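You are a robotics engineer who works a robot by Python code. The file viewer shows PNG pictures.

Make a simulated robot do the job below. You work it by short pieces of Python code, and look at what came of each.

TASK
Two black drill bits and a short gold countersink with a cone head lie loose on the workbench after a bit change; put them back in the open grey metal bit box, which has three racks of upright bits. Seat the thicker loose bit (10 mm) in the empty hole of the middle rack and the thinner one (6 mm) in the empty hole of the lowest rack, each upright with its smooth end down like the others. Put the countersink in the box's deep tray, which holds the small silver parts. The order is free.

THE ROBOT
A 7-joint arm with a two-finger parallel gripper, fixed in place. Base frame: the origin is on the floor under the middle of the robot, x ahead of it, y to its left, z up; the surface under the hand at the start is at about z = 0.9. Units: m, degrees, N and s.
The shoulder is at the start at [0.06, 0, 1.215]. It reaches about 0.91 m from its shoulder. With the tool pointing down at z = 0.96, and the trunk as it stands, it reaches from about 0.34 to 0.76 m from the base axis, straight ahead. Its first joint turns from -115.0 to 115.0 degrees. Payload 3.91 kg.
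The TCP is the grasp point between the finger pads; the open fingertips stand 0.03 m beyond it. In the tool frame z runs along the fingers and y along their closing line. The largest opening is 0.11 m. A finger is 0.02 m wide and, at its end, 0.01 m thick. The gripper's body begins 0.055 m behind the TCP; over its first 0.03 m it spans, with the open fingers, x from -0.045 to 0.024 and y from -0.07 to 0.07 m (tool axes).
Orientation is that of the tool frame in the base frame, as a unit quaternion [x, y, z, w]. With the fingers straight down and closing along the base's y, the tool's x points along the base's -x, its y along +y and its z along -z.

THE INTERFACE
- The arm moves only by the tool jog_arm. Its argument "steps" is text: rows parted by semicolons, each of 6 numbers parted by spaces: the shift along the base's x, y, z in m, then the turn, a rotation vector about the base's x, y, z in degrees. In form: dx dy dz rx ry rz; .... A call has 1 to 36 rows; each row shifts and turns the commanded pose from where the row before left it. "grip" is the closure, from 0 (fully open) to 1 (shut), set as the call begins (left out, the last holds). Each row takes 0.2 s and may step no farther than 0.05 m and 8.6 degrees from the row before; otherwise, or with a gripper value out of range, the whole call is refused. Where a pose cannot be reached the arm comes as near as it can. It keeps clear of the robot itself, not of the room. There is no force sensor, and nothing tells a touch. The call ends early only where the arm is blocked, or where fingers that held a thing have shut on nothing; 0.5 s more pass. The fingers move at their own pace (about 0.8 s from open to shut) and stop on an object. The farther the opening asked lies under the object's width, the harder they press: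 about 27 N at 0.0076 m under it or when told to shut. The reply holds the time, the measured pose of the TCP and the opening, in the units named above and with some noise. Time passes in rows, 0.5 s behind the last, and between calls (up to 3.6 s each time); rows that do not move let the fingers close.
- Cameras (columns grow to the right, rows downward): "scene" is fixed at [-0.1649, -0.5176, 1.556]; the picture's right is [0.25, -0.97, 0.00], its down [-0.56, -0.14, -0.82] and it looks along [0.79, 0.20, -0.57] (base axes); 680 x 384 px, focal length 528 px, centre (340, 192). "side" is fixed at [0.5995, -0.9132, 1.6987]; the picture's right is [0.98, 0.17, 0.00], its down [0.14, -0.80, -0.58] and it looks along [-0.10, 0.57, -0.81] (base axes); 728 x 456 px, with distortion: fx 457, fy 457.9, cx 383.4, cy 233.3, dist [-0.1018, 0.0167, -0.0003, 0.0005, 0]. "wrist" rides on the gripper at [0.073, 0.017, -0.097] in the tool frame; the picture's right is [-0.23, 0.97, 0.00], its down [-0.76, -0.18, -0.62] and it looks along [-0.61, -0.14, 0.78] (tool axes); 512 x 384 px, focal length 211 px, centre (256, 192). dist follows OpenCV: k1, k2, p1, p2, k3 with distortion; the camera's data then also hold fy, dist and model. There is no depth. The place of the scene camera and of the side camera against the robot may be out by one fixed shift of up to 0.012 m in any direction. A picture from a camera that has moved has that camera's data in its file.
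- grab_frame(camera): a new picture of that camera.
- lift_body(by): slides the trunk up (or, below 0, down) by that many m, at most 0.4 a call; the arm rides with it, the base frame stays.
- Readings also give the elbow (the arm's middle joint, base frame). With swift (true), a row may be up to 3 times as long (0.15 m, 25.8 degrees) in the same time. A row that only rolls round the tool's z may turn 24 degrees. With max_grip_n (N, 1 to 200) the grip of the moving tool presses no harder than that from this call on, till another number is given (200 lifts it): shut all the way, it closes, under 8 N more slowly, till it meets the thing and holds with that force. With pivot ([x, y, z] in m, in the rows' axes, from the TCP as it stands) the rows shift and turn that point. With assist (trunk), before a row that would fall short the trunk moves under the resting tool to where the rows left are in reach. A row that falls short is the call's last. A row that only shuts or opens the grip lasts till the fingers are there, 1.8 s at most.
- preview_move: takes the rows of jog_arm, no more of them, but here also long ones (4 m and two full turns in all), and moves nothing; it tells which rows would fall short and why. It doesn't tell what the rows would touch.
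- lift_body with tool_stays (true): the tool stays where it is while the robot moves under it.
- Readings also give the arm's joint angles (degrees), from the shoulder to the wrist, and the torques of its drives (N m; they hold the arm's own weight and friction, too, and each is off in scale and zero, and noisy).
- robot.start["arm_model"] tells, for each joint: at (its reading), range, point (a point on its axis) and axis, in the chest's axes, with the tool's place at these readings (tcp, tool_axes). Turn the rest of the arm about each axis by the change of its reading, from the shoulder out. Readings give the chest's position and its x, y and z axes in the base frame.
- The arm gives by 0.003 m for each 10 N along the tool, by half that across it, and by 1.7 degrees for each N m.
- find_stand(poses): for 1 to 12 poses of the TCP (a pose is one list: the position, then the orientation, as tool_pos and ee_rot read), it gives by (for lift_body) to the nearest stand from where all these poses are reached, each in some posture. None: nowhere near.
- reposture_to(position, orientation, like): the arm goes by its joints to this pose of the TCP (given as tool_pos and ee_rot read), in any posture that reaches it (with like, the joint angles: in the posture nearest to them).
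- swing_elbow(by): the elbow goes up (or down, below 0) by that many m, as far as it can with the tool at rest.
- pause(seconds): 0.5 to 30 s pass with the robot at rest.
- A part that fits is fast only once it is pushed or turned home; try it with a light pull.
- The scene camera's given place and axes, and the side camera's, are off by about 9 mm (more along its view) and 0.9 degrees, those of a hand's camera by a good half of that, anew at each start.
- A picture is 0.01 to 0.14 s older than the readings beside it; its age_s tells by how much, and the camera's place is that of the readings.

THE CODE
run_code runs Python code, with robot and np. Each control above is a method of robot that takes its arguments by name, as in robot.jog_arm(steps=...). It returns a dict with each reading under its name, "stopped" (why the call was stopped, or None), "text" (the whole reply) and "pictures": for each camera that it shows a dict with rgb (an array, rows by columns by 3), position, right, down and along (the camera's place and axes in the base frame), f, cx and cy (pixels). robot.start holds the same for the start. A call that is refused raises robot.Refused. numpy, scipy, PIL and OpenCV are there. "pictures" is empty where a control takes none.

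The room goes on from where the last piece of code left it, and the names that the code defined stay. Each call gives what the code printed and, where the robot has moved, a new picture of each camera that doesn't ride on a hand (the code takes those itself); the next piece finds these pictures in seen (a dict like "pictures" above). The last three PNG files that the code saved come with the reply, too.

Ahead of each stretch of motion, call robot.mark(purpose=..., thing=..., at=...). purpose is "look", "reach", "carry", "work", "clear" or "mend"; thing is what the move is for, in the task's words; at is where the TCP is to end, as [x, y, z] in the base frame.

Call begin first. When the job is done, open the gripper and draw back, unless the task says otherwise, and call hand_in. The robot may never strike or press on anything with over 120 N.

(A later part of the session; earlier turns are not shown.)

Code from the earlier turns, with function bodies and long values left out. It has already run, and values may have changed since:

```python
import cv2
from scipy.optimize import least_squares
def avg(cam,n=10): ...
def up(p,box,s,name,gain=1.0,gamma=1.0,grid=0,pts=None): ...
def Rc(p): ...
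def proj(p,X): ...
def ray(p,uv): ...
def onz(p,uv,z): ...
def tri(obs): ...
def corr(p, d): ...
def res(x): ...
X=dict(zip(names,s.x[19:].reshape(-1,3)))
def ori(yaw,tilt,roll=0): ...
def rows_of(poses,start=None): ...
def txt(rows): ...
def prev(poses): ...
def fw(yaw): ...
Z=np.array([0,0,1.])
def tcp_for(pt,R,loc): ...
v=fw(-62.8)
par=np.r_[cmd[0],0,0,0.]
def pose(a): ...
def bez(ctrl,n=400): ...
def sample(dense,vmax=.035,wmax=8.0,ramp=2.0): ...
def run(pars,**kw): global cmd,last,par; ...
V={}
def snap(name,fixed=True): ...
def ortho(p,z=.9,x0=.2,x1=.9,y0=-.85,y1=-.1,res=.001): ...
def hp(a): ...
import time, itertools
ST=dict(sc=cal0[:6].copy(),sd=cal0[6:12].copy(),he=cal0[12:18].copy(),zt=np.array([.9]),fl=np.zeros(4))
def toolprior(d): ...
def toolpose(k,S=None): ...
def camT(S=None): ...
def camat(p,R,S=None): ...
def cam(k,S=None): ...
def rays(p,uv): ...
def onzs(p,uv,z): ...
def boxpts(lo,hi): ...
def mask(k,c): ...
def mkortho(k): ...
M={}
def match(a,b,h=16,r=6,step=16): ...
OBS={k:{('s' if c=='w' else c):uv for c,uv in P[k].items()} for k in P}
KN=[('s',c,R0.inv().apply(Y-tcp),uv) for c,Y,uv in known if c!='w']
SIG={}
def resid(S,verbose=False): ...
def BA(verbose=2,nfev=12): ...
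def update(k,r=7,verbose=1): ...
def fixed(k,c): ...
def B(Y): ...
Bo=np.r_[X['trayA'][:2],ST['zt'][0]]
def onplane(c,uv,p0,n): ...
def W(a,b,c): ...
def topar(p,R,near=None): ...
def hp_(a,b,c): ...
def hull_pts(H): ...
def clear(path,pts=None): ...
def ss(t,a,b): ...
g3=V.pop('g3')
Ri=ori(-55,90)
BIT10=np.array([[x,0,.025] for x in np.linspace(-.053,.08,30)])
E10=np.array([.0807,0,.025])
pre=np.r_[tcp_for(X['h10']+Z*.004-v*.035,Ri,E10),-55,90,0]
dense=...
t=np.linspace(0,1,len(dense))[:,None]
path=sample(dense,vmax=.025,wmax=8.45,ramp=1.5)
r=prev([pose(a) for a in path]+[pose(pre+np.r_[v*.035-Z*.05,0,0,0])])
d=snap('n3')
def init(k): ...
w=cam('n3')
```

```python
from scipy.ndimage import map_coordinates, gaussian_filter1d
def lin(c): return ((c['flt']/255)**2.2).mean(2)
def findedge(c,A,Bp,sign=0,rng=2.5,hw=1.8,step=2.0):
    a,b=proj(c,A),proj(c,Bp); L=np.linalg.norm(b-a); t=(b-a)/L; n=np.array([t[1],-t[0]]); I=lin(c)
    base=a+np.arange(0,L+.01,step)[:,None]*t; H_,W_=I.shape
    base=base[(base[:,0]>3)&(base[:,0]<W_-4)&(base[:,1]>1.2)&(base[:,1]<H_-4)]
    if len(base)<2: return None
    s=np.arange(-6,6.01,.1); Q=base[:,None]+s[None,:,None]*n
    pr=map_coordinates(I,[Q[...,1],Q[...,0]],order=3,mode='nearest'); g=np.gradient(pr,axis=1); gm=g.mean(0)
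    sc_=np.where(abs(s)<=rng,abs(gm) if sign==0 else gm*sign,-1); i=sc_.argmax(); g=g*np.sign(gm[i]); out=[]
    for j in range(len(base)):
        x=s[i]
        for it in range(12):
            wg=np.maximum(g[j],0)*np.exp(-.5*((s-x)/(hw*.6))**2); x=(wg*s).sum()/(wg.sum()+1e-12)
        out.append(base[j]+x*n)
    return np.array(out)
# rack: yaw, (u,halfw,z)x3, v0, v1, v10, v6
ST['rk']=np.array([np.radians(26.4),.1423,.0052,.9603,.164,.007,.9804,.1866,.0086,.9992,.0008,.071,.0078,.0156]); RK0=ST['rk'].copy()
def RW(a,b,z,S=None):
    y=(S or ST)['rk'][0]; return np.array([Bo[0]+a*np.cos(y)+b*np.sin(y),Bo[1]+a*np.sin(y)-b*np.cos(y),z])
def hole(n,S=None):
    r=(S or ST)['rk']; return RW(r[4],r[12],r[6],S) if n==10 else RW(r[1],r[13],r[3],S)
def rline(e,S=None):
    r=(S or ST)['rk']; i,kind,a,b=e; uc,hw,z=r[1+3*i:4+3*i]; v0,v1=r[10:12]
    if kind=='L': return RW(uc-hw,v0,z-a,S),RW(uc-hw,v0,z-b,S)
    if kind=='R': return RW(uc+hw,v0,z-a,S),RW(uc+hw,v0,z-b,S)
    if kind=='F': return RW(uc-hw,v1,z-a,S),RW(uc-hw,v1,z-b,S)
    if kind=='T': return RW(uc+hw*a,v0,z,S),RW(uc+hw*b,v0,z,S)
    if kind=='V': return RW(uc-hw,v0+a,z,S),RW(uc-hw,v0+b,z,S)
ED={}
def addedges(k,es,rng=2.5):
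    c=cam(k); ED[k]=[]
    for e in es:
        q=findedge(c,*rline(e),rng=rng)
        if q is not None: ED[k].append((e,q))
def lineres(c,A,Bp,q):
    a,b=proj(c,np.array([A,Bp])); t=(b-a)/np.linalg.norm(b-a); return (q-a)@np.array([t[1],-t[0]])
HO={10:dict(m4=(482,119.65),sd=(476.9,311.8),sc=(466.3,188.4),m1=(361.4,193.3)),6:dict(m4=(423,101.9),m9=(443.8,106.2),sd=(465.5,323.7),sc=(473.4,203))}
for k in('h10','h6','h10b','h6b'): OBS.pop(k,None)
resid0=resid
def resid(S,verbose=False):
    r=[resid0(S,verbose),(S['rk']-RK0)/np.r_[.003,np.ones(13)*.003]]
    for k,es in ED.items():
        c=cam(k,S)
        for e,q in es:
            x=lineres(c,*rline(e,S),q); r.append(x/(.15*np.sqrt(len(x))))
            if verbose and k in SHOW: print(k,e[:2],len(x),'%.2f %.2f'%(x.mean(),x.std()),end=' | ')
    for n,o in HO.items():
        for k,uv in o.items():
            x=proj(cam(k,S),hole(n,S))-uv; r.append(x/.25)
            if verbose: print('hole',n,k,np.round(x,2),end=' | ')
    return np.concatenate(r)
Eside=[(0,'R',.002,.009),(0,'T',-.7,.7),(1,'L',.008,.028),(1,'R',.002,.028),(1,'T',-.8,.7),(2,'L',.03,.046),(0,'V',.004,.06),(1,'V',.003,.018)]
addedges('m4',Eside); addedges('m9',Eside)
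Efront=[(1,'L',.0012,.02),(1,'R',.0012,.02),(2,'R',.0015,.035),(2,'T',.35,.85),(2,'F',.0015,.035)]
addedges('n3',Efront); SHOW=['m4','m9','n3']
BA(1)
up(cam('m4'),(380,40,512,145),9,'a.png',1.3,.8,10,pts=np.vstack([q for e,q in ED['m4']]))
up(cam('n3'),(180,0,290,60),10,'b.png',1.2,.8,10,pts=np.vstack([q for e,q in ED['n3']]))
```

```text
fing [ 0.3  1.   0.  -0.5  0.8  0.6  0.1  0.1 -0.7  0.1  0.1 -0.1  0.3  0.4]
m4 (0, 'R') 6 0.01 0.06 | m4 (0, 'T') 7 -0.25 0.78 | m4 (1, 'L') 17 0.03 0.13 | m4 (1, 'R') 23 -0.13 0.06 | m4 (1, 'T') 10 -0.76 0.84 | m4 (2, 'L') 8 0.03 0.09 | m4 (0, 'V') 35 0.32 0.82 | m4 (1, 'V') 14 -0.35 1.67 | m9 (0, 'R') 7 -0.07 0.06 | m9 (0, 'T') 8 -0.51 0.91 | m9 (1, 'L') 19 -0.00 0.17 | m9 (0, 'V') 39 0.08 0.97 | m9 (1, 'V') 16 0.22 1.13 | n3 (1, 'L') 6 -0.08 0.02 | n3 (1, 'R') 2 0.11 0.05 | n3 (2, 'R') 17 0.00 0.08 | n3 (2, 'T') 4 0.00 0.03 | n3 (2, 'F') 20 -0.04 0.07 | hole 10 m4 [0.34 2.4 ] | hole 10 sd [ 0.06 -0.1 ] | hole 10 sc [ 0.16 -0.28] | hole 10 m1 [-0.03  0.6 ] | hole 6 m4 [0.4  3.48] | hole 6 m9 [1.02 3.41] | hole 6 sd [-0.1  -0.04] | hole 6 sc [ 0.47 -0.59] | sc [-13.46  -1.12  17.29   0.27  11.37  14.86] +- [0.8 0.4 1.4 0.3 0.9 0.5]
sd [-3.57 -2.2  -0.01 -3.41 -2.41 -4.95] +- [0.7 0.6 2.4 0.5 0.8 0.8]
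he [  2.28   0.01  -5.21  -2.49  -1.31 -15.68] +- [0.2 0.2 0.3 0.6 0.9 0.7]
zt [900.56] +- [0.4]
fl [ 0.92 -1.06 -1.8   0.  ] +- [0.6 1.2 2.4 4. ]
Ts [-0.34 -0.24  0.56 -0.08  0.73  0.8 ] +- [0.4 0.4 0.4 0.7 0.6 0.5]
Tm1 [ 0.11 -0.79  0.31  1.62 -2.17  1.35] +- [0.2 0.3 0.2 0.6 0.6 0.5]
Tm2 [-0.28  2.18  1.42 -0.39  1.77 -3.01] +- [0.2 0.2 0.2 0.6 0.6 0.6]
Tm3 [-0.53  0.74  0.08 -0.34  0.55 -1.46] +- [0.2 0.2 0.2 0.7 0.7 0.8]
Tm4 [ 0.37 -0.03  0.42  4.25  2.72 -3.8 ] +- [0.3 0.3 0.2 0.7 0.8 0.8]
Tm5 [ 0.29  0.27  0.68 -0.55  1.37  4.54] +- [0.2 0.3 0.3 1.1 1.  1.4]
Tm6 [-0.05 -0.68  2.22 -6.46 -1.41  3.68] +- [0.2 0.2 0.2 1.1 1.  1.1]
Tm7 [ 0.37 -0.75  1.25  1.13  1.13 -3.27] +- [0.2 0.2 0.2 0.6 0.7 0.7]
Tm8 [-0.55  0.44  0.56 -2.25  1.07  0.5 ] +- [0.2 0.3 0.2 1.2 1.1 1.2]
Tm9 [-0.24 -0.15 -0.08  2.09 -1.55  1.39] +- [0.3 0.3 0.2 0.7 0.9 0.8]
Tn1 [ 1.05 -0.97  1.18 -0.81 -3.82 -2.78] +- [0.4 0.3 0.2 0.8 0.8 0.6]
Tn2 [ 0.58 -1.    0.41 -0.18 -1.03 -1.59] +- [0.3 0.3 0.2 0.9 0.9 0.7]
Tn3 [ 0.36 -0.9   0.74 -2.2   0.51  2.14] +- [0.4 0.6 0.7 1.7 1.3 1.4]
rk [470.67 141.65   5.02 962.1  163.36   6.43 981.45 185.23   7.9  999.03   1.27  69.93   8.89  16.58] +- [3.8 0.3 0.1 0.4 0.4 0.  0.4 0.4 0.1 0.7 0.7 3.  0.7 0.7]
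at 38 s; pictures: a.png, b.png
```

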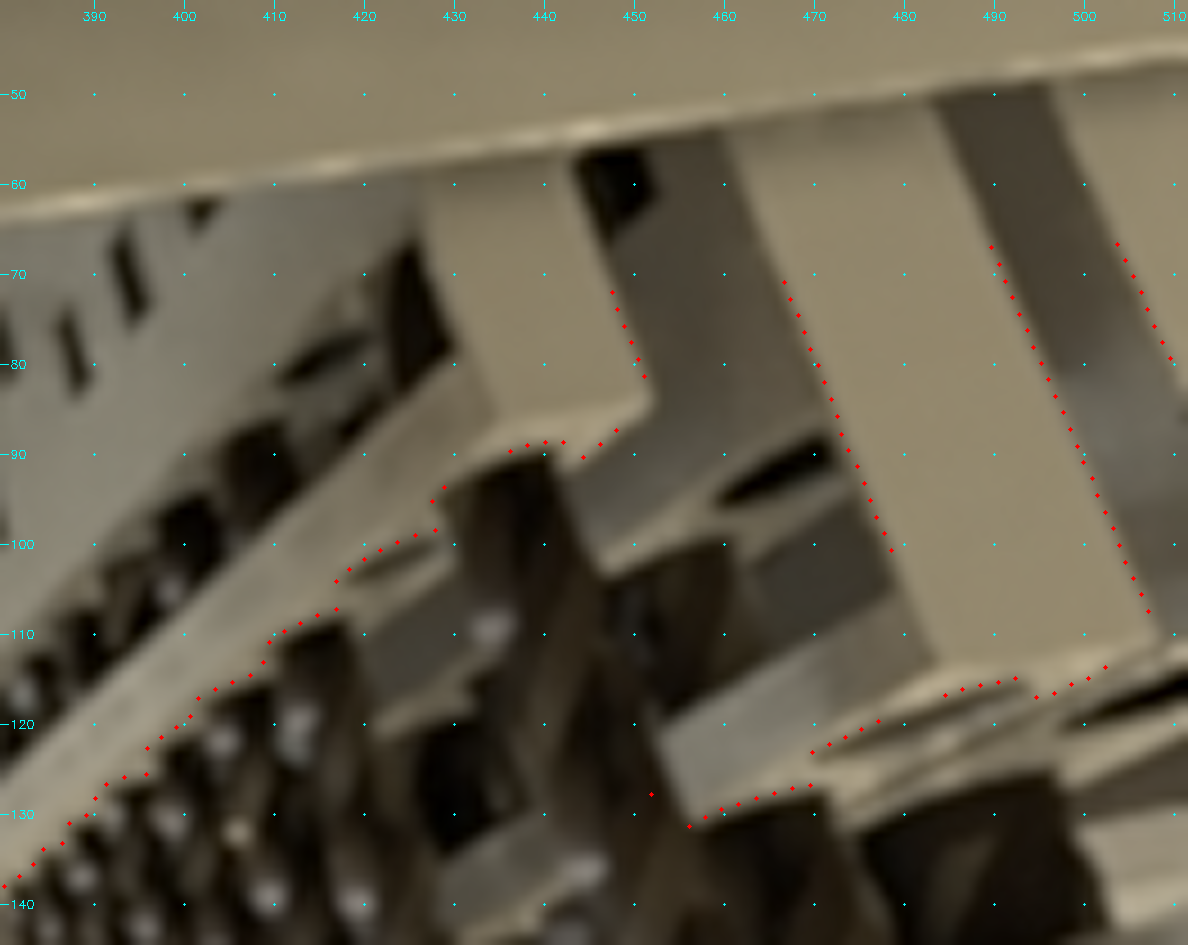

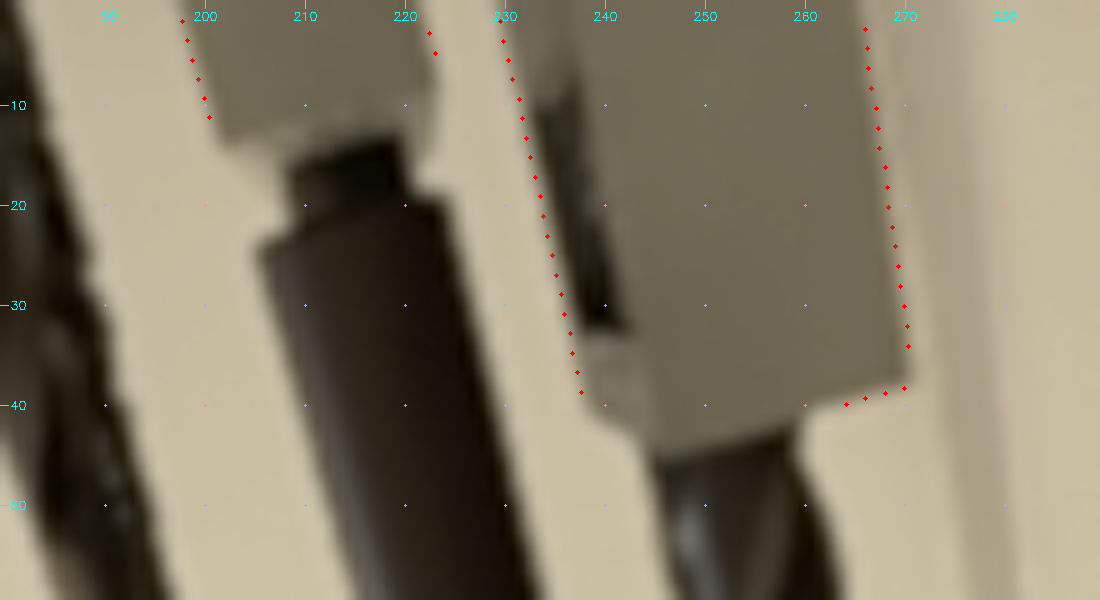

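```python
ct=camT(); ct['flt']=V['n3']['w']['flt']
def sil(c,A,Bp,r,sg):
    ax=(Bp-A)/np.linalg.norm(Bp-A); dd=A-c['position']; dd-=ax*(dd@ax); D=np.linalg.norm(dd); dd/=D; n=np.cross(ax,dd)
    o=r*(sg*n*np.sqrt(1-(r/D)**2)-dd*r/D); return A+o,Bp+o
for GAM in (1,2.2):
    lin=lambda c:((c['flt']/255)**GAM).mean(2)
    for sg in(1,-1):
        A,Bq=sil(ct,np.array([.043,0,.025]),np.array([.078,0,.025]),.005,sg); q=findedge(ct,A,Bq); x=lineres(ct,A,Bq,q); print(GAM,sg,q[0],np.round(np.polyval(np.polyfit(np.linspace(0,1,len(x)),x,1),[0,1]),2),x.std())
print(np.round(ct['flt'][60,208:240].mean(1)))
print(np.round(V['n3']['sc']['flt'][182,444:458].mean(1)))
print(np.round(V['n3']['sd']['flt'][290,464:478].mean(1)))
```

```text
1 1 [228.144  105.5198] [-0.41 -0.61] 0.5232638380172787
1 -1 [243.727 101.197] [0.71 0.66] 0.05979112189853805
2.2 1 [228.0662 105.5426] [ 0.02 -0.4 ] 0.14396808101407232
2.2 -1 [244.2797 101.0636] [0.14 0.09] 0.05703580708351467
[144. 144. 145. 144. 146. 147. 139. 103.  69.  62.  52.  36.  26.  21.  19.  16.  15.  13.  12.  10.   9.   8.   7.   6.   6.  25.  75. 124. 143. 144. 142.
 142.]
[ 94.  94.  95.  99.  98.  37.   1.   6.   6.  34.  93. 105.  73.  55.]
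[27. 26. 27. 27. 27. 14. 13. 15. 15. 15. 24. 29. 29. 29.]
at 38 s; pictures: none, as the robot has not moved
```

```python
GAM=2.2
SG=dict(T=-1,V=1)
def addedges(k,es,rng=2.5):
    c=cam(k); ED[k]=[]
    for e in es:
        q=findedge(c,*rline(e),rng=rng,sign=SG.get(e[1],0))
        if q is not None: ED[k].append((e,q))
ST['rk'][3]=.9603; ST['rk'][6]=.9804
Eside=[(0,'R',.002,.009),(0,'T',-.7,.7),(1,'L',.008,.028),(1,'R',.002,.028),(1,'T',-.8,.5),(2,'L',.03,.046),(0,'V',.004,.06)]
addedges('m4',Eside); addedges('m9',Eside)
# held bit: params y0,z0 at x=0 ; y1,z1 at x=0.08
BE={}; BITOF={}; RAD={}
def bitpt(k,x,S=None):
    S=S or ST; b=S[BITOF[k]]; t=x/.08; p,R=toolpose(k,S); return p+R.apply([x,b[0]*(1-t)+b[2]*t,b[1]*(1-t)+b[3]*t])
def addbit(k,name,spec):
    BITOF[k]=name; BE[k]=[]
    for cn,x0,x1,sgs in spec:
        c=cam(k) if cn=='w' else fixed(k,cn)
        for sg in sgs:
            A,Bq=sil(c,bitpt(k,x0),bitpt(k,x1),RAD[name],sg); q=findedge(c,A,Bq,sign=sg,rng=2.2,step=2 if cn=='w' else 1,hw=1.8 if cn=='w' else 1.4)
            if q is not None: BE[k].append((cn,x0,x1,sg,q))
BPR={}
resid1=resid
def resid(S,verbose=False):
    r=[resid1(S,verbose)]
    for n,(b0,sg) in BPR.items(): r.append((S[n]-(S[b0] if isinstance(b0,str) else b0))/sg)
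    for k,es in BE.items():
        for cn,x0,x1,sg,q in es:
            c=cam(k if cn=='w' else cn,S); x=lineres(c,*sil(c,bitpt(k,x0,S),bitpt(k,x1,S),RAD[BITOF[k]],sg),q); r.append(x/(.1*np.sqrt(len(x))))
            if verbose and k in SHOW: print('\nbit',k,cn,sg,len(x),np.round(np.polyval(np.polyfit(np.linspace(0,1,len(x)),x,1),[0,1]),2),'%.2f'%x.std(),end=' | ')
    return np.concatenate(r)
ST['B10']=np.array([0,.025,0,.025]); BPR['B10']=(ST['B10'].copy(),np.array([.0002,.0005,.0005,.0015])); RAD['B10']=.00492
addbit('n3','B10',[('w',.043,.078,(1,-1)),('sc',.046,.076,(1,-1)),('sd',.046,.076,(1,-1))])
import io,contextlib
def BAq(keys,**kw):
    f=io.StringIO()
    with contextlib.redirect_stdout(f): BA(1,**kw)
    for l in f.getvalue().split('\n'):
        if not l.startswith('T') or l.split()[0][1:] in keys: print(l)
t0=time.time(); BAq(['n3']); print(time.time()-t0)
def rel(Y,n):
    y=ST['rk'][0]; d=Y-hole(n); return np.round(np.array([d[0]*np.cos(y)+d[1]*np.sin(y),d[0]*np.sin(y)-d[1]*np.cos(y),d[2]])*1e3,2)
print('end',rel(bitpt('n3',.0805),10),'grasp',rel(bitpt('n3',0),10))
tp,e=tri([(cam('sc'),np.array((458,126.8))),(cam('sd'),np.array((482.9,253.6)))]); print('tip',rel(tp,10),rel(bitpt('n3',-.052),10),e)
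up(fixed('n3','sc'),(435,120,480,200),12,'a.png',1.6,.8,10,pts=np.vstack([b[4] for b in BE['n3'] if b[0]=='sc']+[proj(cam('sc'),bitpt('n3',x)) for x in (-.052,-.03,0,.0805)]))
up(fixed('n3','sd'),(455,245,500,305),14,'b.png',1.8,.8,10,pts=np.vstack([b[4] for b in BE['n3'] if b[0]=='sd']+[proj(cam('sd'),bitpt('n3',x)) for x in (-.052,-.03,0,.0805)]))
```

```text
fing [ 0.2  1.  -0.  -0.5  0.7  0.6  0.   0.2 -0.7  0.1  0.1 -0.1  0.2  0.4]
m4 (0, 'R') 6 0.07 0.06 | m4 (0, 'T') 7 0.03 0.15 | m4 (1, 'L') 18 0.08 0.13 | m4 (1, 'R') 23 -0.18 0.06 | m4 (1, 'T') 9 -0.03 0.18 | m4 (2, 'L') 6 0.07 0.09 | m4 (0, 'V') 35 -0.24 1.22 | m9 (0, 'R') 7 -0.00 0.06 | m9 (0, 'T') 8 0.06 0.35 | m9 (1, 'L') 15 -0.01 0.16 | m9 (0, 'V') 40 -0.02 0.95 | n3 (1, 'L') 6 -0.07 0.02 | n3 (1, 'R') 2 0.26 0.05 | n3 (2, 'R') 17 0.00 0.08 | n3 (2, 'T') 4 0.00 0.03 | n3 (2, 'F') 20 -0.09 0.07 | hole 10 m4 [0.04 0.04] | hole 10 sd [0.07 0.  ] | hole 10 sc [-0.03  0.05] | hole 10 m1 [-0.03  0.12] | hole 6 m4 [-0.62 -0.11] | hole 6 m9 [-0.1  -0.35] | hole 6 sd [-0.77 -0.06] | hole 6 sc [0.04 0.34] | 
bit n3 w 1 39 [ 0.15 -0.12] 0.11 | 
bit n3 w -1 40 [-0.03 -0.01] 0.06 | 
bit n3 sc 1 14 [-0.08  0.04] 0.09 | 
bit n3 sc -1 14 [0.14 0.05] 0.15 | 
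bit n3 sd 1 9 [ 0.26 -0.96] 0.42 | 
bit n3 sd -1 9 [0.09 0.15] 0.08 | sc [-13.47  -1.15  16.97   0.19  11.41  14.88] +- [0.8 0.4 1.4 0.3 0.9 0.5]
sd [-3.51 -2.05 -0.74 -3.32 -2.46 -4.88] +- [0.7 0.6 2.3 0.5 0.8 0.8]
he [  2.31  -0.    -5.18  -2.5   -1.37 -15.47] +- [0.2 0.2 0.3 0.6 0.9 0.7]
zt [900.48] +- [0.4]
fl [ 0.87 -0.8  -1.15  0.  ] +- [0.6 1.2 2.3 4. ]
Tn3 [ 0.69 -1.06  0.74 -2.1   0.33  2.02] +- [0.3 0.4 0.7 1.7 1.3 1.5]
rk [463.06 141.15   5.74 960.47 163.69   6.46 980.46 185.65   7.8  999.06   0.27  64.91   7.58  14.65] +- [3.4 0.3 0.1 0.4 0.3 0.1 0.4 0.3 0.1 0.7 0.6 4.2 0.7 0.7]
B10 [-0.06 25.06  0.04 25.32] +- [0.2 0.5 0.2 0.6]

13.868225336074829
end [ -0.27 -33.25   4.96] grasp [ -0.31 -33.63  85.46]
tip [ -0.48 -34.61 135.11] [ -0.34 -33.88 137.46] [array([0.1, 0.1]), array([ 0.1, -0.2])]
at 38 s; pictures: a.png, b.png
```

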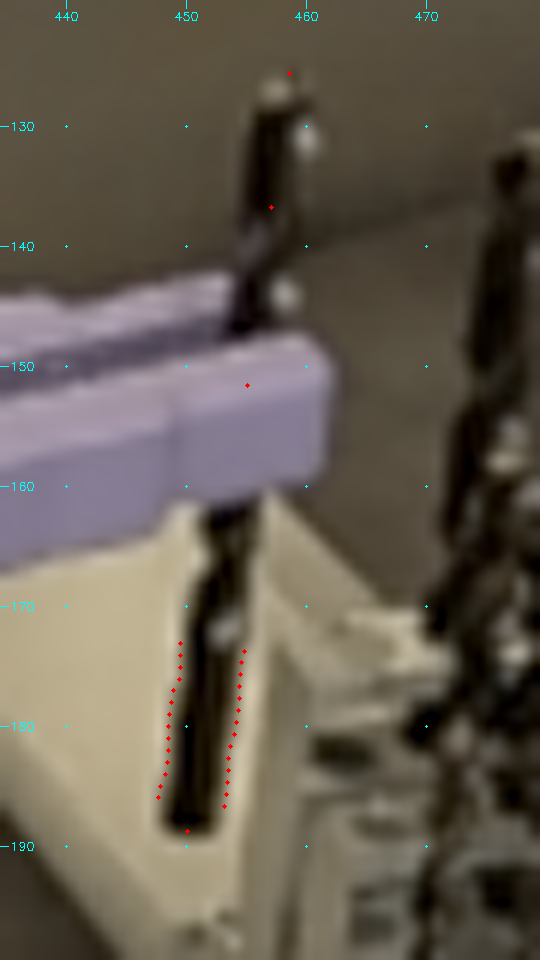

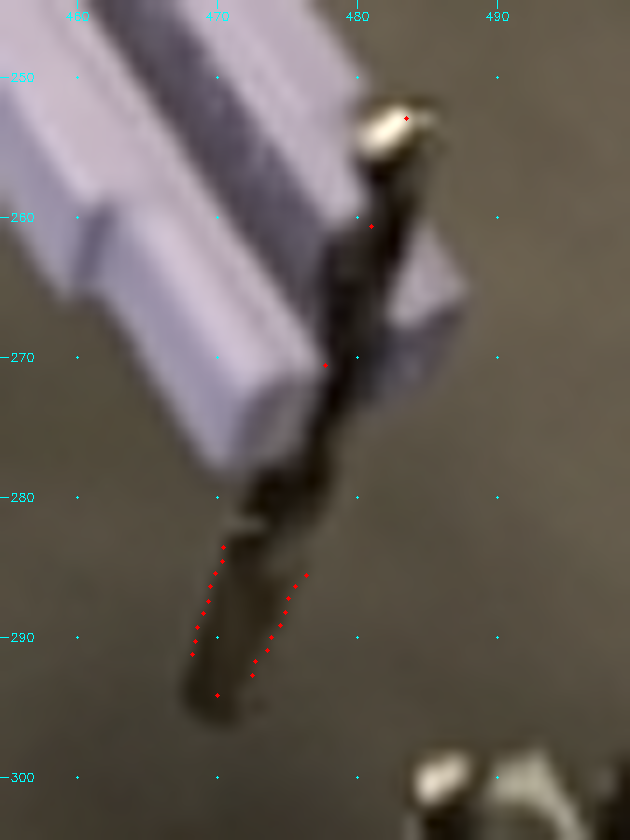

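```python
for k in('m4','m9'): ED[k]=[x for x in ED[k] if x[0][1]!='V']
uu=fw(np.degrees(ST['rk'][0])); vv=fw(np.degrees(ST['rk'][0])-90)
def shift(a,b,c): return np.r_[(uu*a+vv*b+Z*c)/1e3,0,0,0]
run(sample(bez([par,par+shift(.27,33.5,-2.3)]),vmax=.008,ramp=2))
d=snap('n4'); init('n4'); w=cam('n4')
addedges('n4',Efront,rng=3.5); addbit('n4','B10',[('w',.043,.078,(1,-1))])
up(w,(140,0,300,110),8,'a.png',1.2,.8,10,pts=np.vstack([q for e,q in ED['n4']]))
up(d['sc'],(445,115,500,215),10,'b.png',1.6,.8,10)
up(d['sd'],(455,265,515,335),14,'c.png',1.8,.8,10)
```

```text
7 rows; stopped: None t 40.1 pos [0.6792, -0.5229, 1.0636] err mm [-1.  -0.4  0.8] deg [-0.18  0.    0.09] open 0.0092
  q [28.5, 76.1, -13.8, 64.8, 30.1, -49.1, -6.5] tau [0.26, -23.15, -1.85, -8.65, 0.07, -1.05, -0.11] elbow [0.3951, -0.1911, 1.2747] chest [-0.0001, 0.0, 1.2147] []
  cam in tool cmd [ 71.84  16.01 -98.06] [-0.6085 -0.1369  0.7816] [-0.2241  0.9746 -0.0039]
  cam in tool read [ 72.32  17.37 -97.95] [-0.6062 -0.1393  0.783 ] [-0.2259  0.9742 -0.0017]
at 40 s; pictures: scene, side, a.png, b.png, c.png
```

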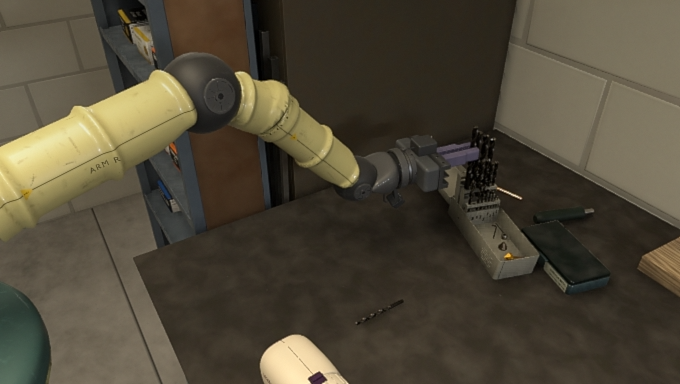

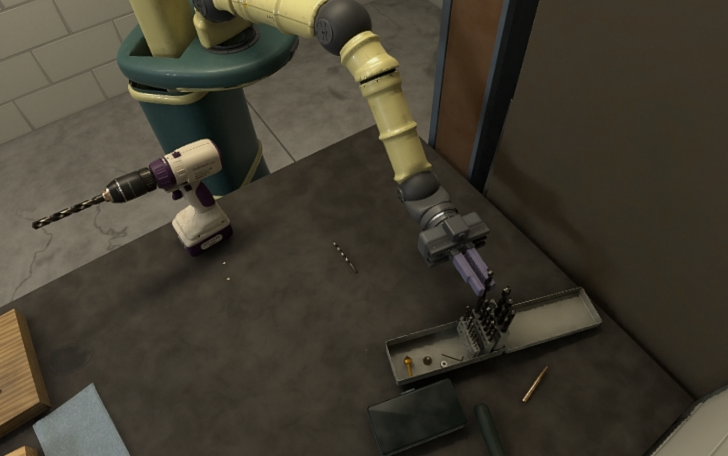

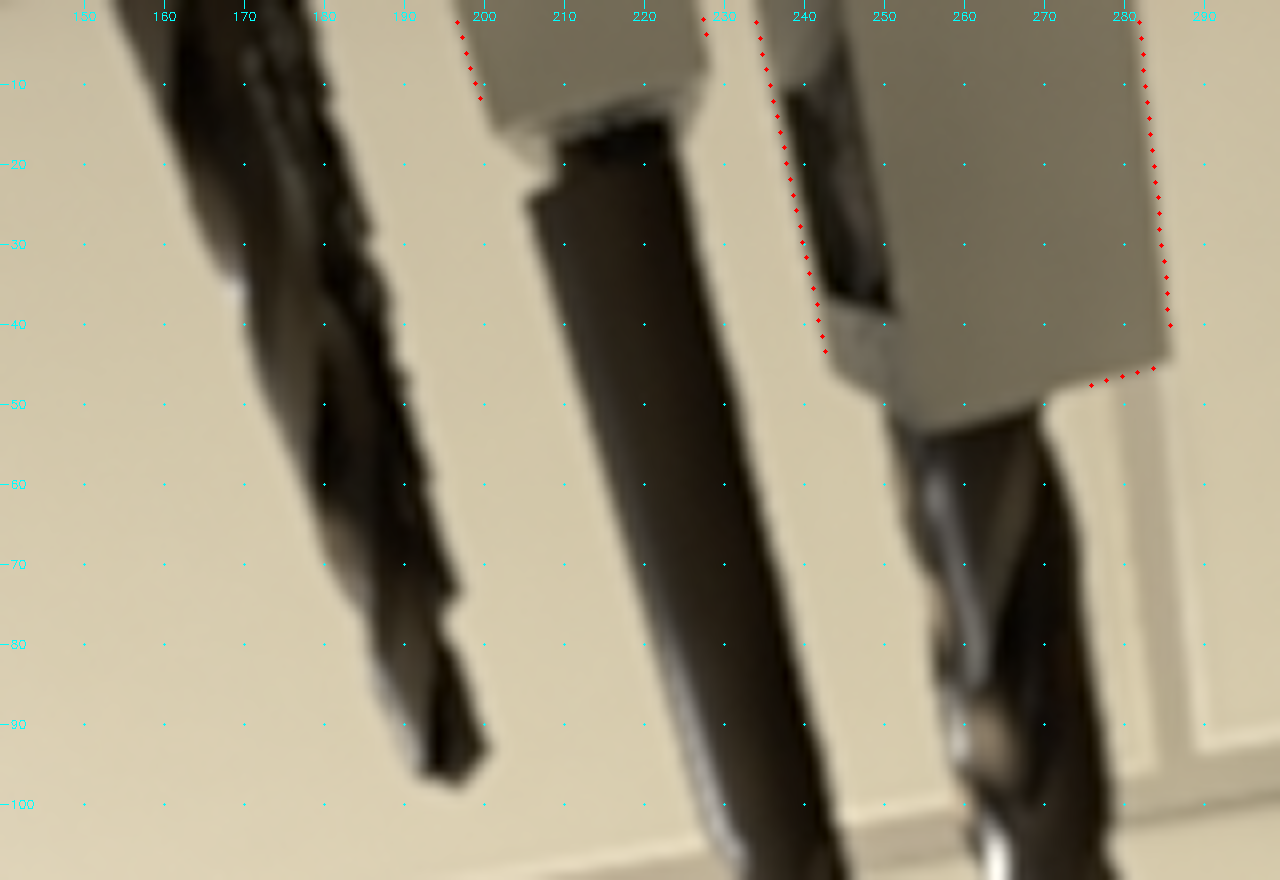

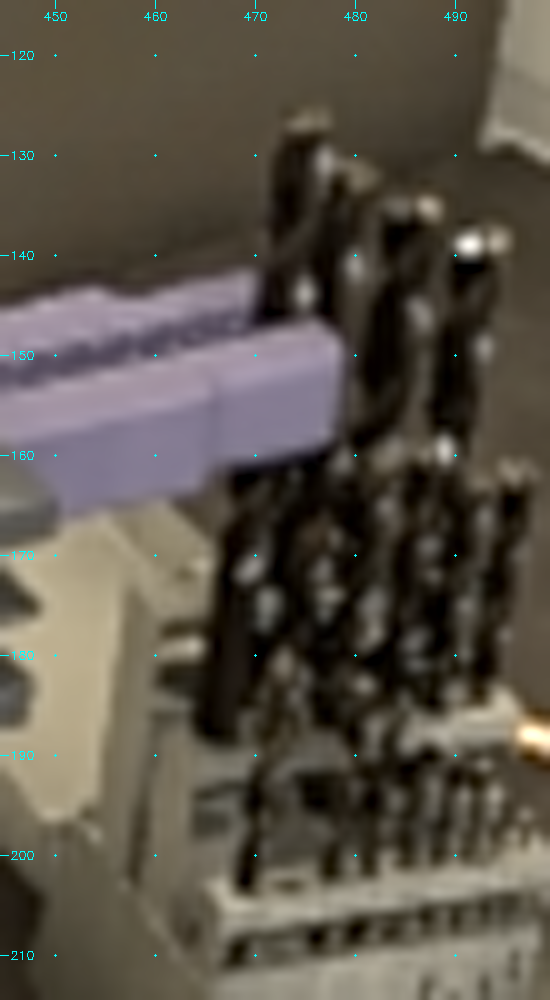

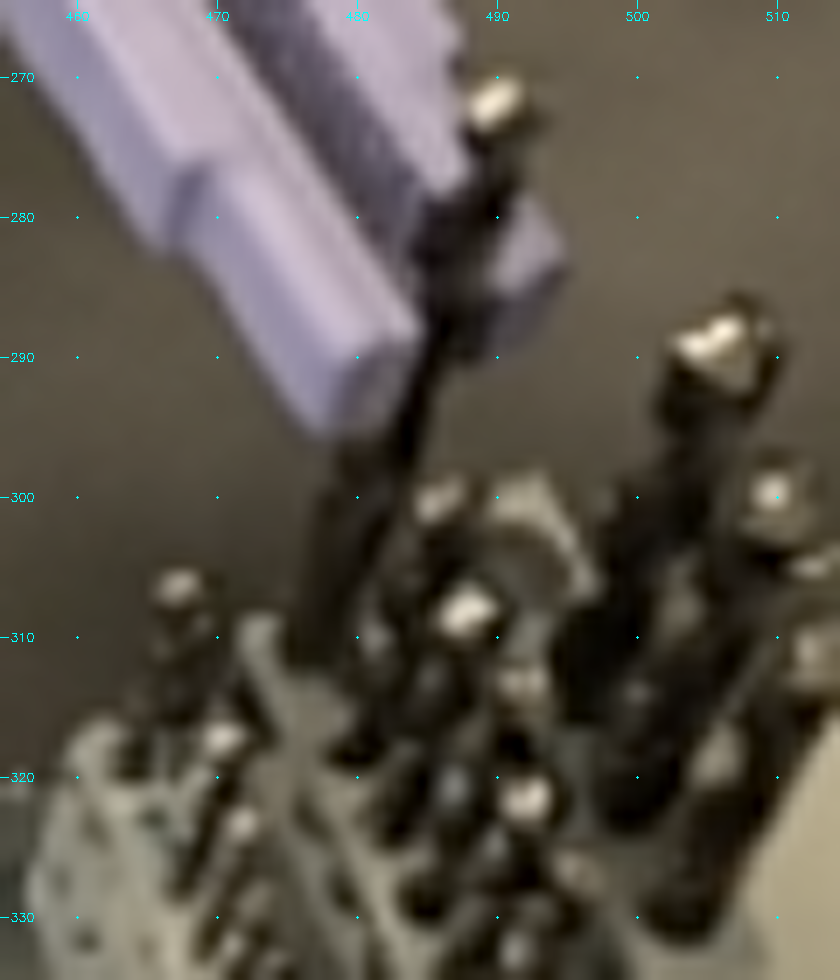

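```python
def addedges(k,es,rng=2.5):
    c=cam(k); ED[k]=[]
    for e in es:
        q=findedge(c,*rline(e),rng=rng,sign=SG.get(e[1],0),step=1.0)
        if q is not None: ED[k].append((e,q))
Efront=[(1,'L',.0008,.03),(1,'R',.0008,.03),(2,'R',.0015,.04),(2,'T',.35,.85),(2,'F',.0015,.035)]
addedges('n3',Efront); addedges('n4',Efront,3.5)
def track(Ia,Ib,pa,pb,h=5):
    g=np.stack(np.meshgrid(np.arange(-h,h+1.),np.arange(-h,h+1.)),-1).reshape(-1,2); wt=np.exp(-(g**2).sum(1)/(2*(h*.7)**2))
    fa=cv2.GaussianBlur(Ia,(0,0),.7); fb=cv2.GaussianBlur(Ib,(0,0),.7)
    def sm(I,p):
        x0,y0=int(p[0])-h-6,int(p[1])-h-6; return map_coordinates(I[y0:y0+2*h+13,x0:x0+2*h+13],[g[:,1]+p[1]-y0,g[:,0]+p[0]-x0],order=3)
    def nz(a): a=(a-np.average(a,weights=wt**2))*wt; return a/np.linalg.norm(a)
    T=nz(sm(fa,pa)); s=least_squares(lambda o:nz(sm(fb,pb+o))-T,[0.,0.],diff_step=1e-3); return pb+s.x,1-s.cost
TR={}
GP={'sc':[(-.01,-.013,.028),(.01,-.013,.028),(-.01,-.016,.001),(-.01,.016,.001),(-.024,-.045,-.062),(-.024,-.025,-.062),(-.024,.025,-.062),(-.024,-.06,-.056),(-.024,-.06,-.1),(-.045,.015,-.08),(-.045,-.015,-.08)]}
GP['sd']=GP['sc']
def addtrack(ref,k):
    out=[]
    for cn,pts in GP.items():
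        c=cam(cn)
        for Y in pts:
            (p0,R0_),(p1,R1_)=toolpose(ref),toolpose(k); a=proj(c,p0+R0_.apply(Y)); b0=proj(c,p1+R1_.apply(Y))
            b,n=track(lin(V[ref][cn]),lin(V[k][cn]),a,b0,4)
            if n>.985 and abs(b-b0).max()<2: out.append((cn,np.array(Y),a,b))
    TR[ref,k]=out; return len(out)
resid2=resid
def resid(S,verbose=False):
    r=[resid2(S,verbose)]; cs=dict(sc=cam('sc',S),sd=cam('sd',S))
    for (k0,k1),o in TR.items():
        (p0,Q0),(p1,Q1)=toolpose(k0,S),toolpose(k1,S)
        for cn,Y,a,b in o:
            x=(proj(cs[cn],p1+Q1.apply(Y))-b)-(proj(cs[cn],p0+Q0.apply(Y))-a); r.append(x/.15)
            if verbose and k1 in SHOW: print(cn,np.round(x,2),end=' ')
    return np.concatenate(r)
print(addtrack('n3','n4')); OBS['top65']['n3']=(197.3,83.2); OBS['top65']['n4']=(196.3,98.3)
addbit('n4','B10',[('w',.043,.078,(1,)),('sc',.046,.076,(-1,))])
SHOW=['n3','n4']; BAq(['n3','n4'],nfev=8)
print('end',rel(bitpt('n4',.0805),10),'grasp',rel(bitpt('n4',0),10))
```

```text
14

fing [ 0.2  1.  -0.  -0.5  0.7  0.6  0.1  0.1 -0.7  0.1  0.1 -0.1  0.2  0.4]
n3 (1, 'L') 13 -0.06 0.03 | n3 (1, 'R') 6 0.07 0.05 | n3 (2, 'R') 35 0.09 0.08 | n3 (2, 'T') 7 0.02 0.03 | n3 (2, 'F') 40 -0.08 0.07 | n4 (1, 'L') 13 -0.02 0.04 | n4 (1, 'R') 5 0.08 0.03 | n4 (2, 'R') 40 -0.07 0.07 | n4 (2, 'T') 9 -0.02 0.03 | n4 (2, 'F') 44 0.03 0.07 | hole 10 m4 [0.02 0.07] | hole 10 sd [ 0.03 -0.09] | hole 10 sc [-0.07  0.02] | hole 10 m1 [-0.01  0.13] | hole 6 m4 [-0.14  0.22] | hole 6 m9 [ 0.35 -0.04] | hole 6 sd [-0.28  0.04] | hole 6 sc [0.1  0.07] | 
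bit n3 w 1 39 [ 0.14 -0.07] 0.10 | 
bit n3 w -1 40 [-0.04  0.05] 0.06 | 
bit n3 sc 1 14 [-0.1   0.04] 0.09 | 
bit n3 sc -1 14 [0.13 0.06] 0.15 | 
bit n3 sd 1 9 [ 0.27 -0.94] 0.42 | 
bit n3 sd -1 9 [0.1  0.16] 0.08 | 
bit n4 w 1 39 [ 0.06 -0.14] 0.13 | 
bit n4 sc -1 14 [ 0.27 -0.94] 1.13 | sc [-0.26 -0.21] sc [ 0.06 -0.13] sc [-0.16 -0.04] sc [ 0.07 -0.17] sc [-1.37  0.18] sd [-0.14  0.05] sd [-0.12 -0.03] sd [0.02 0.05] sd [-0.02 -0.14] sd [-0.2  -0.02] sd [0.05 0.09] sd [-0.1   0.19] sd [0.41 0.61] sd [0.12 0.16] sc [-13.51  -1.19  16.83   0.21  11.42  14.9 ] +- [0.8 0.4 1.4 0.3 0.8 0.5]
sd [-3.54 -2.05 -1.12 -3.28 -2.41 -4.86] +- [0.7 0.5 2.2 0.5 0.7 0.7]
he [  2.32   0.03  -5.23  -2.43  -1.41 -15.5 ] +- [0.2 0.2 0.3 0.6 0.9 0.6]
zt [900.5] +- [0.3]
fl [ 0.91 -0.78 -0.89 -0.  ] +- [0.6 1.2 2.3 4. ]
Tn3 [ 0.76 -1.13  0.71 -3.21  0.38  2.45] +- [0.3 0.3 0.4 1.5 1.1 1.1]
rk [469.19 141.84   5.12 960.52 163.65   6.4  980.59 185.54   7.89 999.03   1.11  69.08   8.48  16.  ] +- [3.9 0.3 0.3 0.3 0.3 0.  0.3 0.3 0.1 0.4 0.7 3.2 0.7 0.7]
B10 [-0.1  25.06  0.1  25.15] +- [0.2 0.4 0.2 0.5]
Tn4 [-1.24  0.13  0.63 -1.84  0.87  1.53] +- [0.3 0.3 0.4 1.4 1.1 1.3]

end [-1.19 -1.8   2.41] grasp [-1.27 -1.96 82.91]
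at 40 s; pictures: none, as the robot has not moved
```

```python
BE['n4']=[b for b in BE['n4'] if b[0]=='w']; BE['n3']=[b for b in BE['n3'] if not(b[0]=='sd' and b[3]==1)]
def local(k,n,L,extra=(),show=True):
    # refit only this view's tool pose (and extras), the rest of the model held
    global V,M,OBS,ED,BE,TR,HO,KN,SHOW
    keep=(V,M,OBS,ED,BE,TR,HO,KN); Vall=V
    keys=['T'+k]+list(extra); idx=np.cumsum([len(ST[q]) for q in keys])[:-1]
    un=lambda x:{**ST,**dict(zip(keys,np.split(x,idx)))}
    pts=[(X[q],np.array(o[k]),SIG.get(q,.6)) for q,o in OBS.items() if k in o]
    try:
        M={};OBS={};HO={};KN=[];ED={k:ED[k]};BE={k:BE[k]};TR={a:b for a,b in TR.items() if a[1]==k}; SHOW=[k]
        f=lambda x:np.concatenate([resid(un(x))]+[(proj(cam(k,un(x)),Y)-q)/s_ for Y,q,s_ in pts])
        s=least_squares(f,np.concatenate([ST[q] for q in keys]),loss='cauchy',f_scale=1.5,x_scale='jac'); ST.update(un(s.x))
        if show: resid(ST,1)
    finally: V,M,OBS,ED,BE,TR,HO,KN=keep
    print('\n',k,[np.round(ST[q]*1e3,2) for q in keys],'\nend',rel(bitpt(k,L),n),'grasp',rel(bitpt(k,0),n))
run(sample(bez([par,par+shift(1.2,1.8,-1.0)]),vmax=.0015,ramp=0))
k='n5'; d=snap(k); init(k); addedges(k,Efront,3.5); addbit(k,'B10',[('w',.043,.078,(1,-1))]); print(addtrack('n4',k)); local(k,10,.0805)
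up(cam(k),(170,0,290,70),9,'a.png',1.2,.8,10)
```

```text
2 rows; stopped: None t 40.9 pos [0.6808, -0.5232, 1.0626] err mm [-1.3  0.4  0.8] deg [-0.07  0.04  0.2 ] open 0.0092
  q [28.6, 76.5, -13.8, 63.9, 30.3, -48.8, -6.8] tau [-0.26, -24.25, -2.1, -8.09, 0.02, -1.21, -0.07] elbow [0.396, -0.1924, 1.2725] chest [-0.0001, 0.0, 1.2147] []
  cam in tool cmd [ 72.04  15.81 -97.92] [-0.6092 -0.1386  0.7808] [-0.2248  0.9744 -0.0024]
  cam in tool read [ 72.72  17.1  -96.84] [-0.6085 -0.1422  0.7807] [-0.226   0.9741  0.0012]
19

fing [ 0.2  1.  -0.  -0.5  0.7  0.6  0.1  0.1 -0.7  0.1  0.1 -0.1  0.2  0.4]
n5 (1, 'L') 17 -0.08 0.05 | n5 (1, 'R') 9 0.06 0.05 | n5 (2, 'R') 43 -0.03 0.09 | n5 (2, 'T') 9 0.03 0.03 | n5 (2, 'F') 46 0.00 0.07 | 
bit n5 w 1 39 [ 0.03 -0.13] 0.12 | 
bit n5 w -1 40 [-0.08  0.01] 0.07 | sc [0.08 0.12] sc [ 0.08 -0.05] sc [ 0.01 -0.03] sc [-0.02 -0.09] sc [ 0.09 -0.01] sc [ 0.25 -0.11] sc [0.06 0.01] sc [-0.15  0.02] sc [-0.76  0.23] sd [-0.05 -0.04] sd [-0.15 -0.07] sd [-0.05  0.06] sd [ 0.04 -0.  ] sd [ 0.54 -0.28] sd [-0.05 -0.05] sd [-0.11 -0.09] sd [-0.01 -0.06] sd [0.03 0.02] sd [0.07 0.24] 
 n5 [array([-1.37, -0.03,  0.47, -1.76,  0.74,  2.17])] 
end [-0.17  0.09  1.25] grasp [-0.26 -0.08 81.75]
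at 41 s; pictures: scene, side, a.png
```

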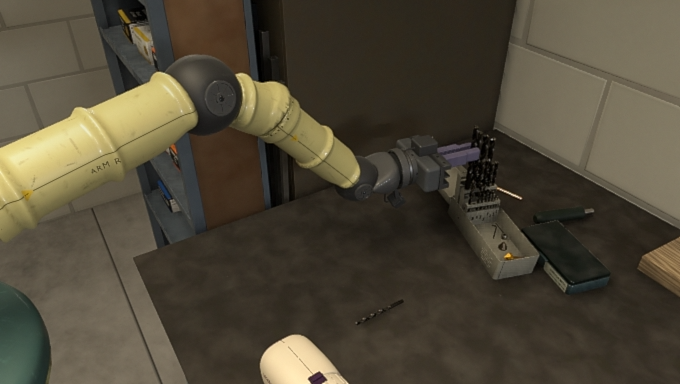

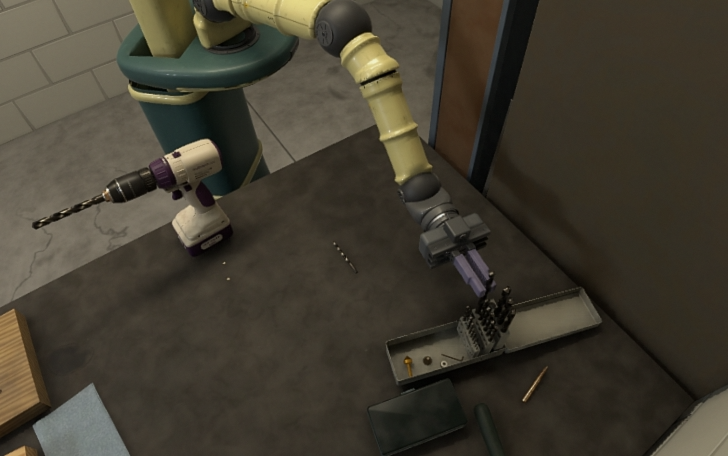

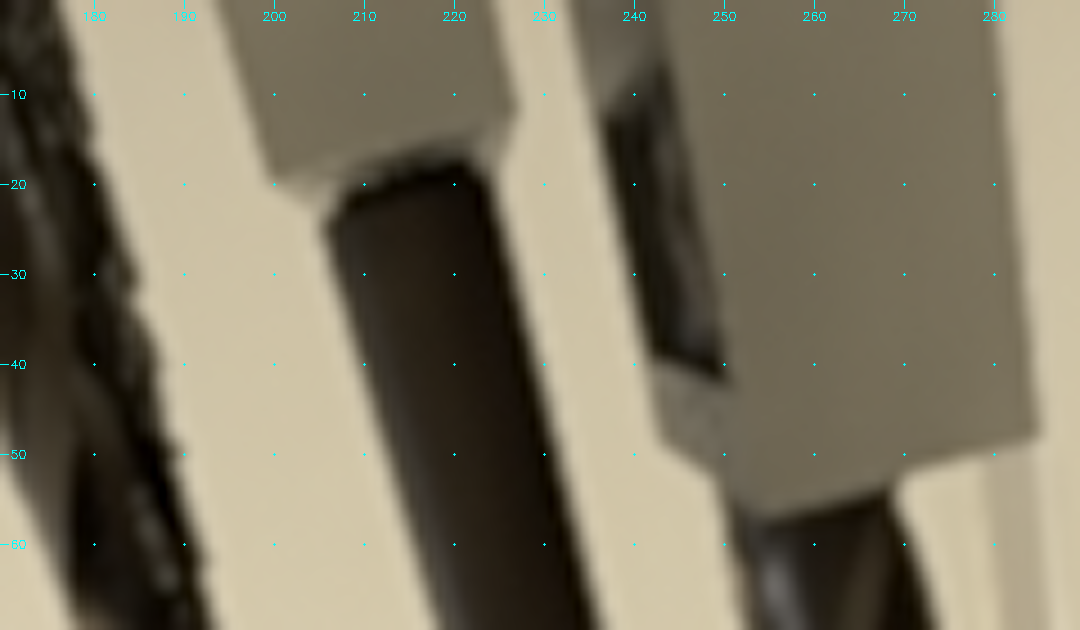

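```python
run(sample(bez([par,par+shift(.17,0,-1),par+shift(.17,0,-4)]),vmax=.0014,ramp=0))
k='n6'; d=snap(k); ST['T'+k]=ST['Tn5'].copy(); addedges(k,Efront,4.5); addbit(k,'B10',[('w',.043,.072,(1,-1))]); print(addtrack('n5',k)); local(k,10,.0805)
up(cam(k),(170,0,290,80),9,'a.png',1.2,.8,10,pts=np.vstack([q for e,q in ED[k]])[::3])
```

```text
3 rows; stopped: None t 41.7 pos [0.6818, -0.5237, 1.059] err mm [-0.5 -0.2  1.2] deg [-0.25  0.22  0.09] open 0.0092
  q [28.6, 77.1, -13.8, 63.3, 30.5, -48.8, -6.9] tau [-0.34, -23.86, -1.74, -9.12, -0.04, -1.23, -0.04] elbow [0.3984, -0.1927, 1.2649] chest [-0.0001, 0.0, 1.2147] []
  cam in tool cmd [ 71.64  15.58 -97.5 ] [-0.6095 -0.1356  0.781 ] [-0.2231  0.9747 -0.0048]
  cam in tool read [ 72.57  16.64 -97.47] [-0.6077 -0.1404  0.7817] [-0.2286  0.9734 -0.0029]
17

fing [ 0.2  1.  -0.  -0.5  0.7  0.6  0.1  0.1 -0.7  0.1  0.1 -0.1  0.2  0.4]
n6 (1, 'L') 31 -0.03 0.05 | n6 (1, 'R') 22 0.08 0.04 | n6 (2, 'R') 54 0.03 0.12 | n6 (2, 'T') 9 -0.05 0.04 | n6 (2, 'F') 53 -0.01 0.10 | 
bit n6 w 1 32 [ 0.04 -0.11] 0.11 | 
bit n6 w -1 32 [-0.06  0.  ] 0.07 | sc [0.02 0.1 ] sc [-0.15  0.07] sc [-0.16 -0.04] sc [0.07 0.07] sc [-0.11 -0.09] sc [-0.04  0.06] sc [0.04 0.27] sc [ 0.28 -0.07] sd [ 0.12 -0.  ] sd [ 0.05 -0.15] sd [ 0.05 -0.07] sd [-0.08 -0.08] sd [0.02 0.01] sd [0.05 0.07] sd [0.07 0.09] sd [0.1  0.22] sd [ 0.05 -0.03] 
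 n6 [array([-0.92, -0.06,  0.37, -3.21,  1.66,  2.39])] 
end [ 0.28  0.39 -2.84] grasp [ 0.31  0.16 77.66]
at 42 s; pictures: scene, side, a.png
```

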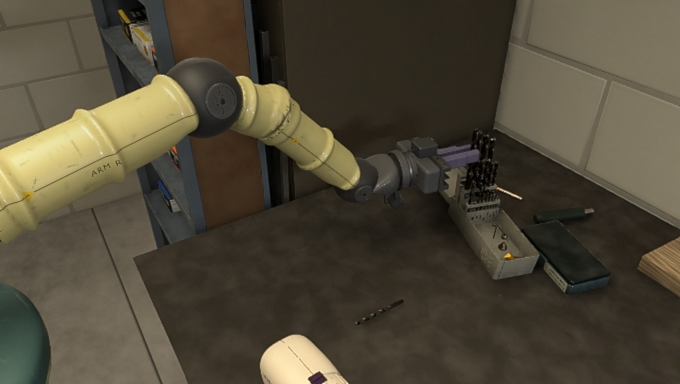

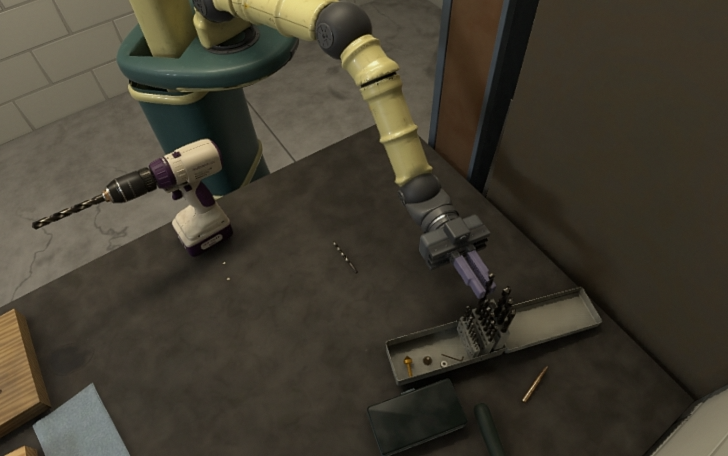

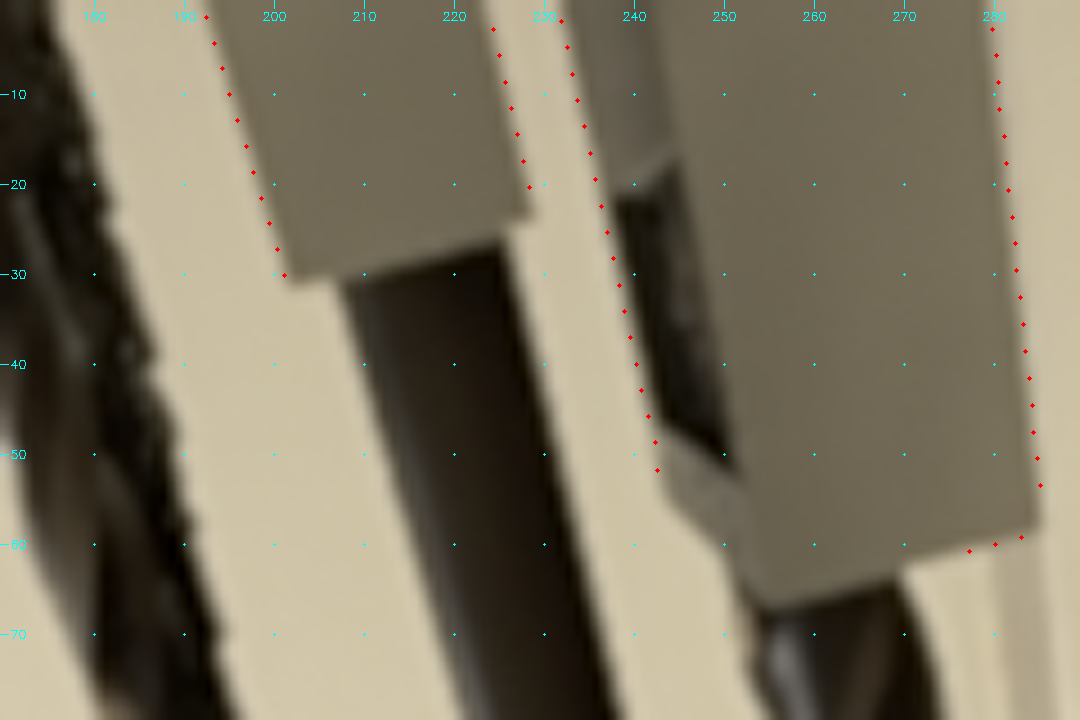

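```python
run(sample(bez([par,par+shift(-.25,-.3,-3),par+shift(-.25,-.3,-22)]),vmax=.004,ramp=1))
Efront2=[(1,'L',.0008,.03),(1,'R',.0008,.03),(2,'R',.0015,.04),(2,'T',.5,.85),(2,'F',.0015,.035)]
k='n7'; d=snap(k); ST['T'+k]=ST['Tn6'].copy(); addedges(k,Efront2,4); addbit(k,'B10',[('w',.043,.051,(1,-1))]); print(addtrack('n6',k)); local(k,10,.0805)
up(cam(k),(130,0,320,200),6,'a.png',1.2,.8,10,pts=np.vstack([q for e,q in ED[k]])[::3])
```

```text
7 rows; stopped: None t 43.8 pos [0.6828, -0.5242, 1.0349] err mm [ 0.9 -0.9 -0.9] deg [-0.18  0.18  0.17] open 0.0092
  q [28.8, 80.0, -13.6, 61.0, 30.9, -49.4, -6.9] tau [-0.31, -24.27, -1.8, -8.28, -0.13, -1.21, 0.02] elbow [0.3963, -0.1959, 1.2452] chest [-0.0001, 0.0, 1.2147] []
  cam in tool cmd [ 71.44  16.81 -97.06] [-0.6084 -0.137   0.7818] [-0.2263  0.974  -0.0053]
  cam in tool read [ 70.36  17.16 -98.27] [-0.6072 -0.142   0.7818] [-0.2306  0.973  -0.0023]
13

fing [ 0.2  1.  -0.  -0.5  0.7  0.6  0.1  0.1 -0.7  0.1  0.1 -0.1  0.2  0.4]
n7 (1, 'L') 78 -0.00 0.05 | n7 (1, 'R') 78 0.07 0.05 | n7 (2, 'R') 90 -0.04 0.15 | n7 (2, 'T') 5 -0.02 0.08 | n7 (2, 'F') 52 -0.04 0.08 | 
bit n7 w 1 8 [-0.23  0.1 ] 0.20 | 
bit n7 w -1 8 [ 0.07 -0.09] 0.12 | sc [ 0.12 -0.14] sc [0.02 0.1 ] sc [-0.08 -0.  ] sc [-1.44  0.23] sd [0.01 0.  ] sd [0.04 0.35] sd [-0.02 -0.07] sd [ 0.2  -0.15] sd [ 0.67 -0.14] sd [-0.37  0.13] sd [ 0.42 -0.1 ] sd [0.09 0.08] sd [-0.22  0.16] 
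 n7 [array([-0.62, -0.17,  0.15, -1.37,  2.61,  1.86])] 
end [  0.23   0.15 -25.11] grasp [ 0.26  0.09 55.39]
at 44 s; pictures: scene, side, a.png
```

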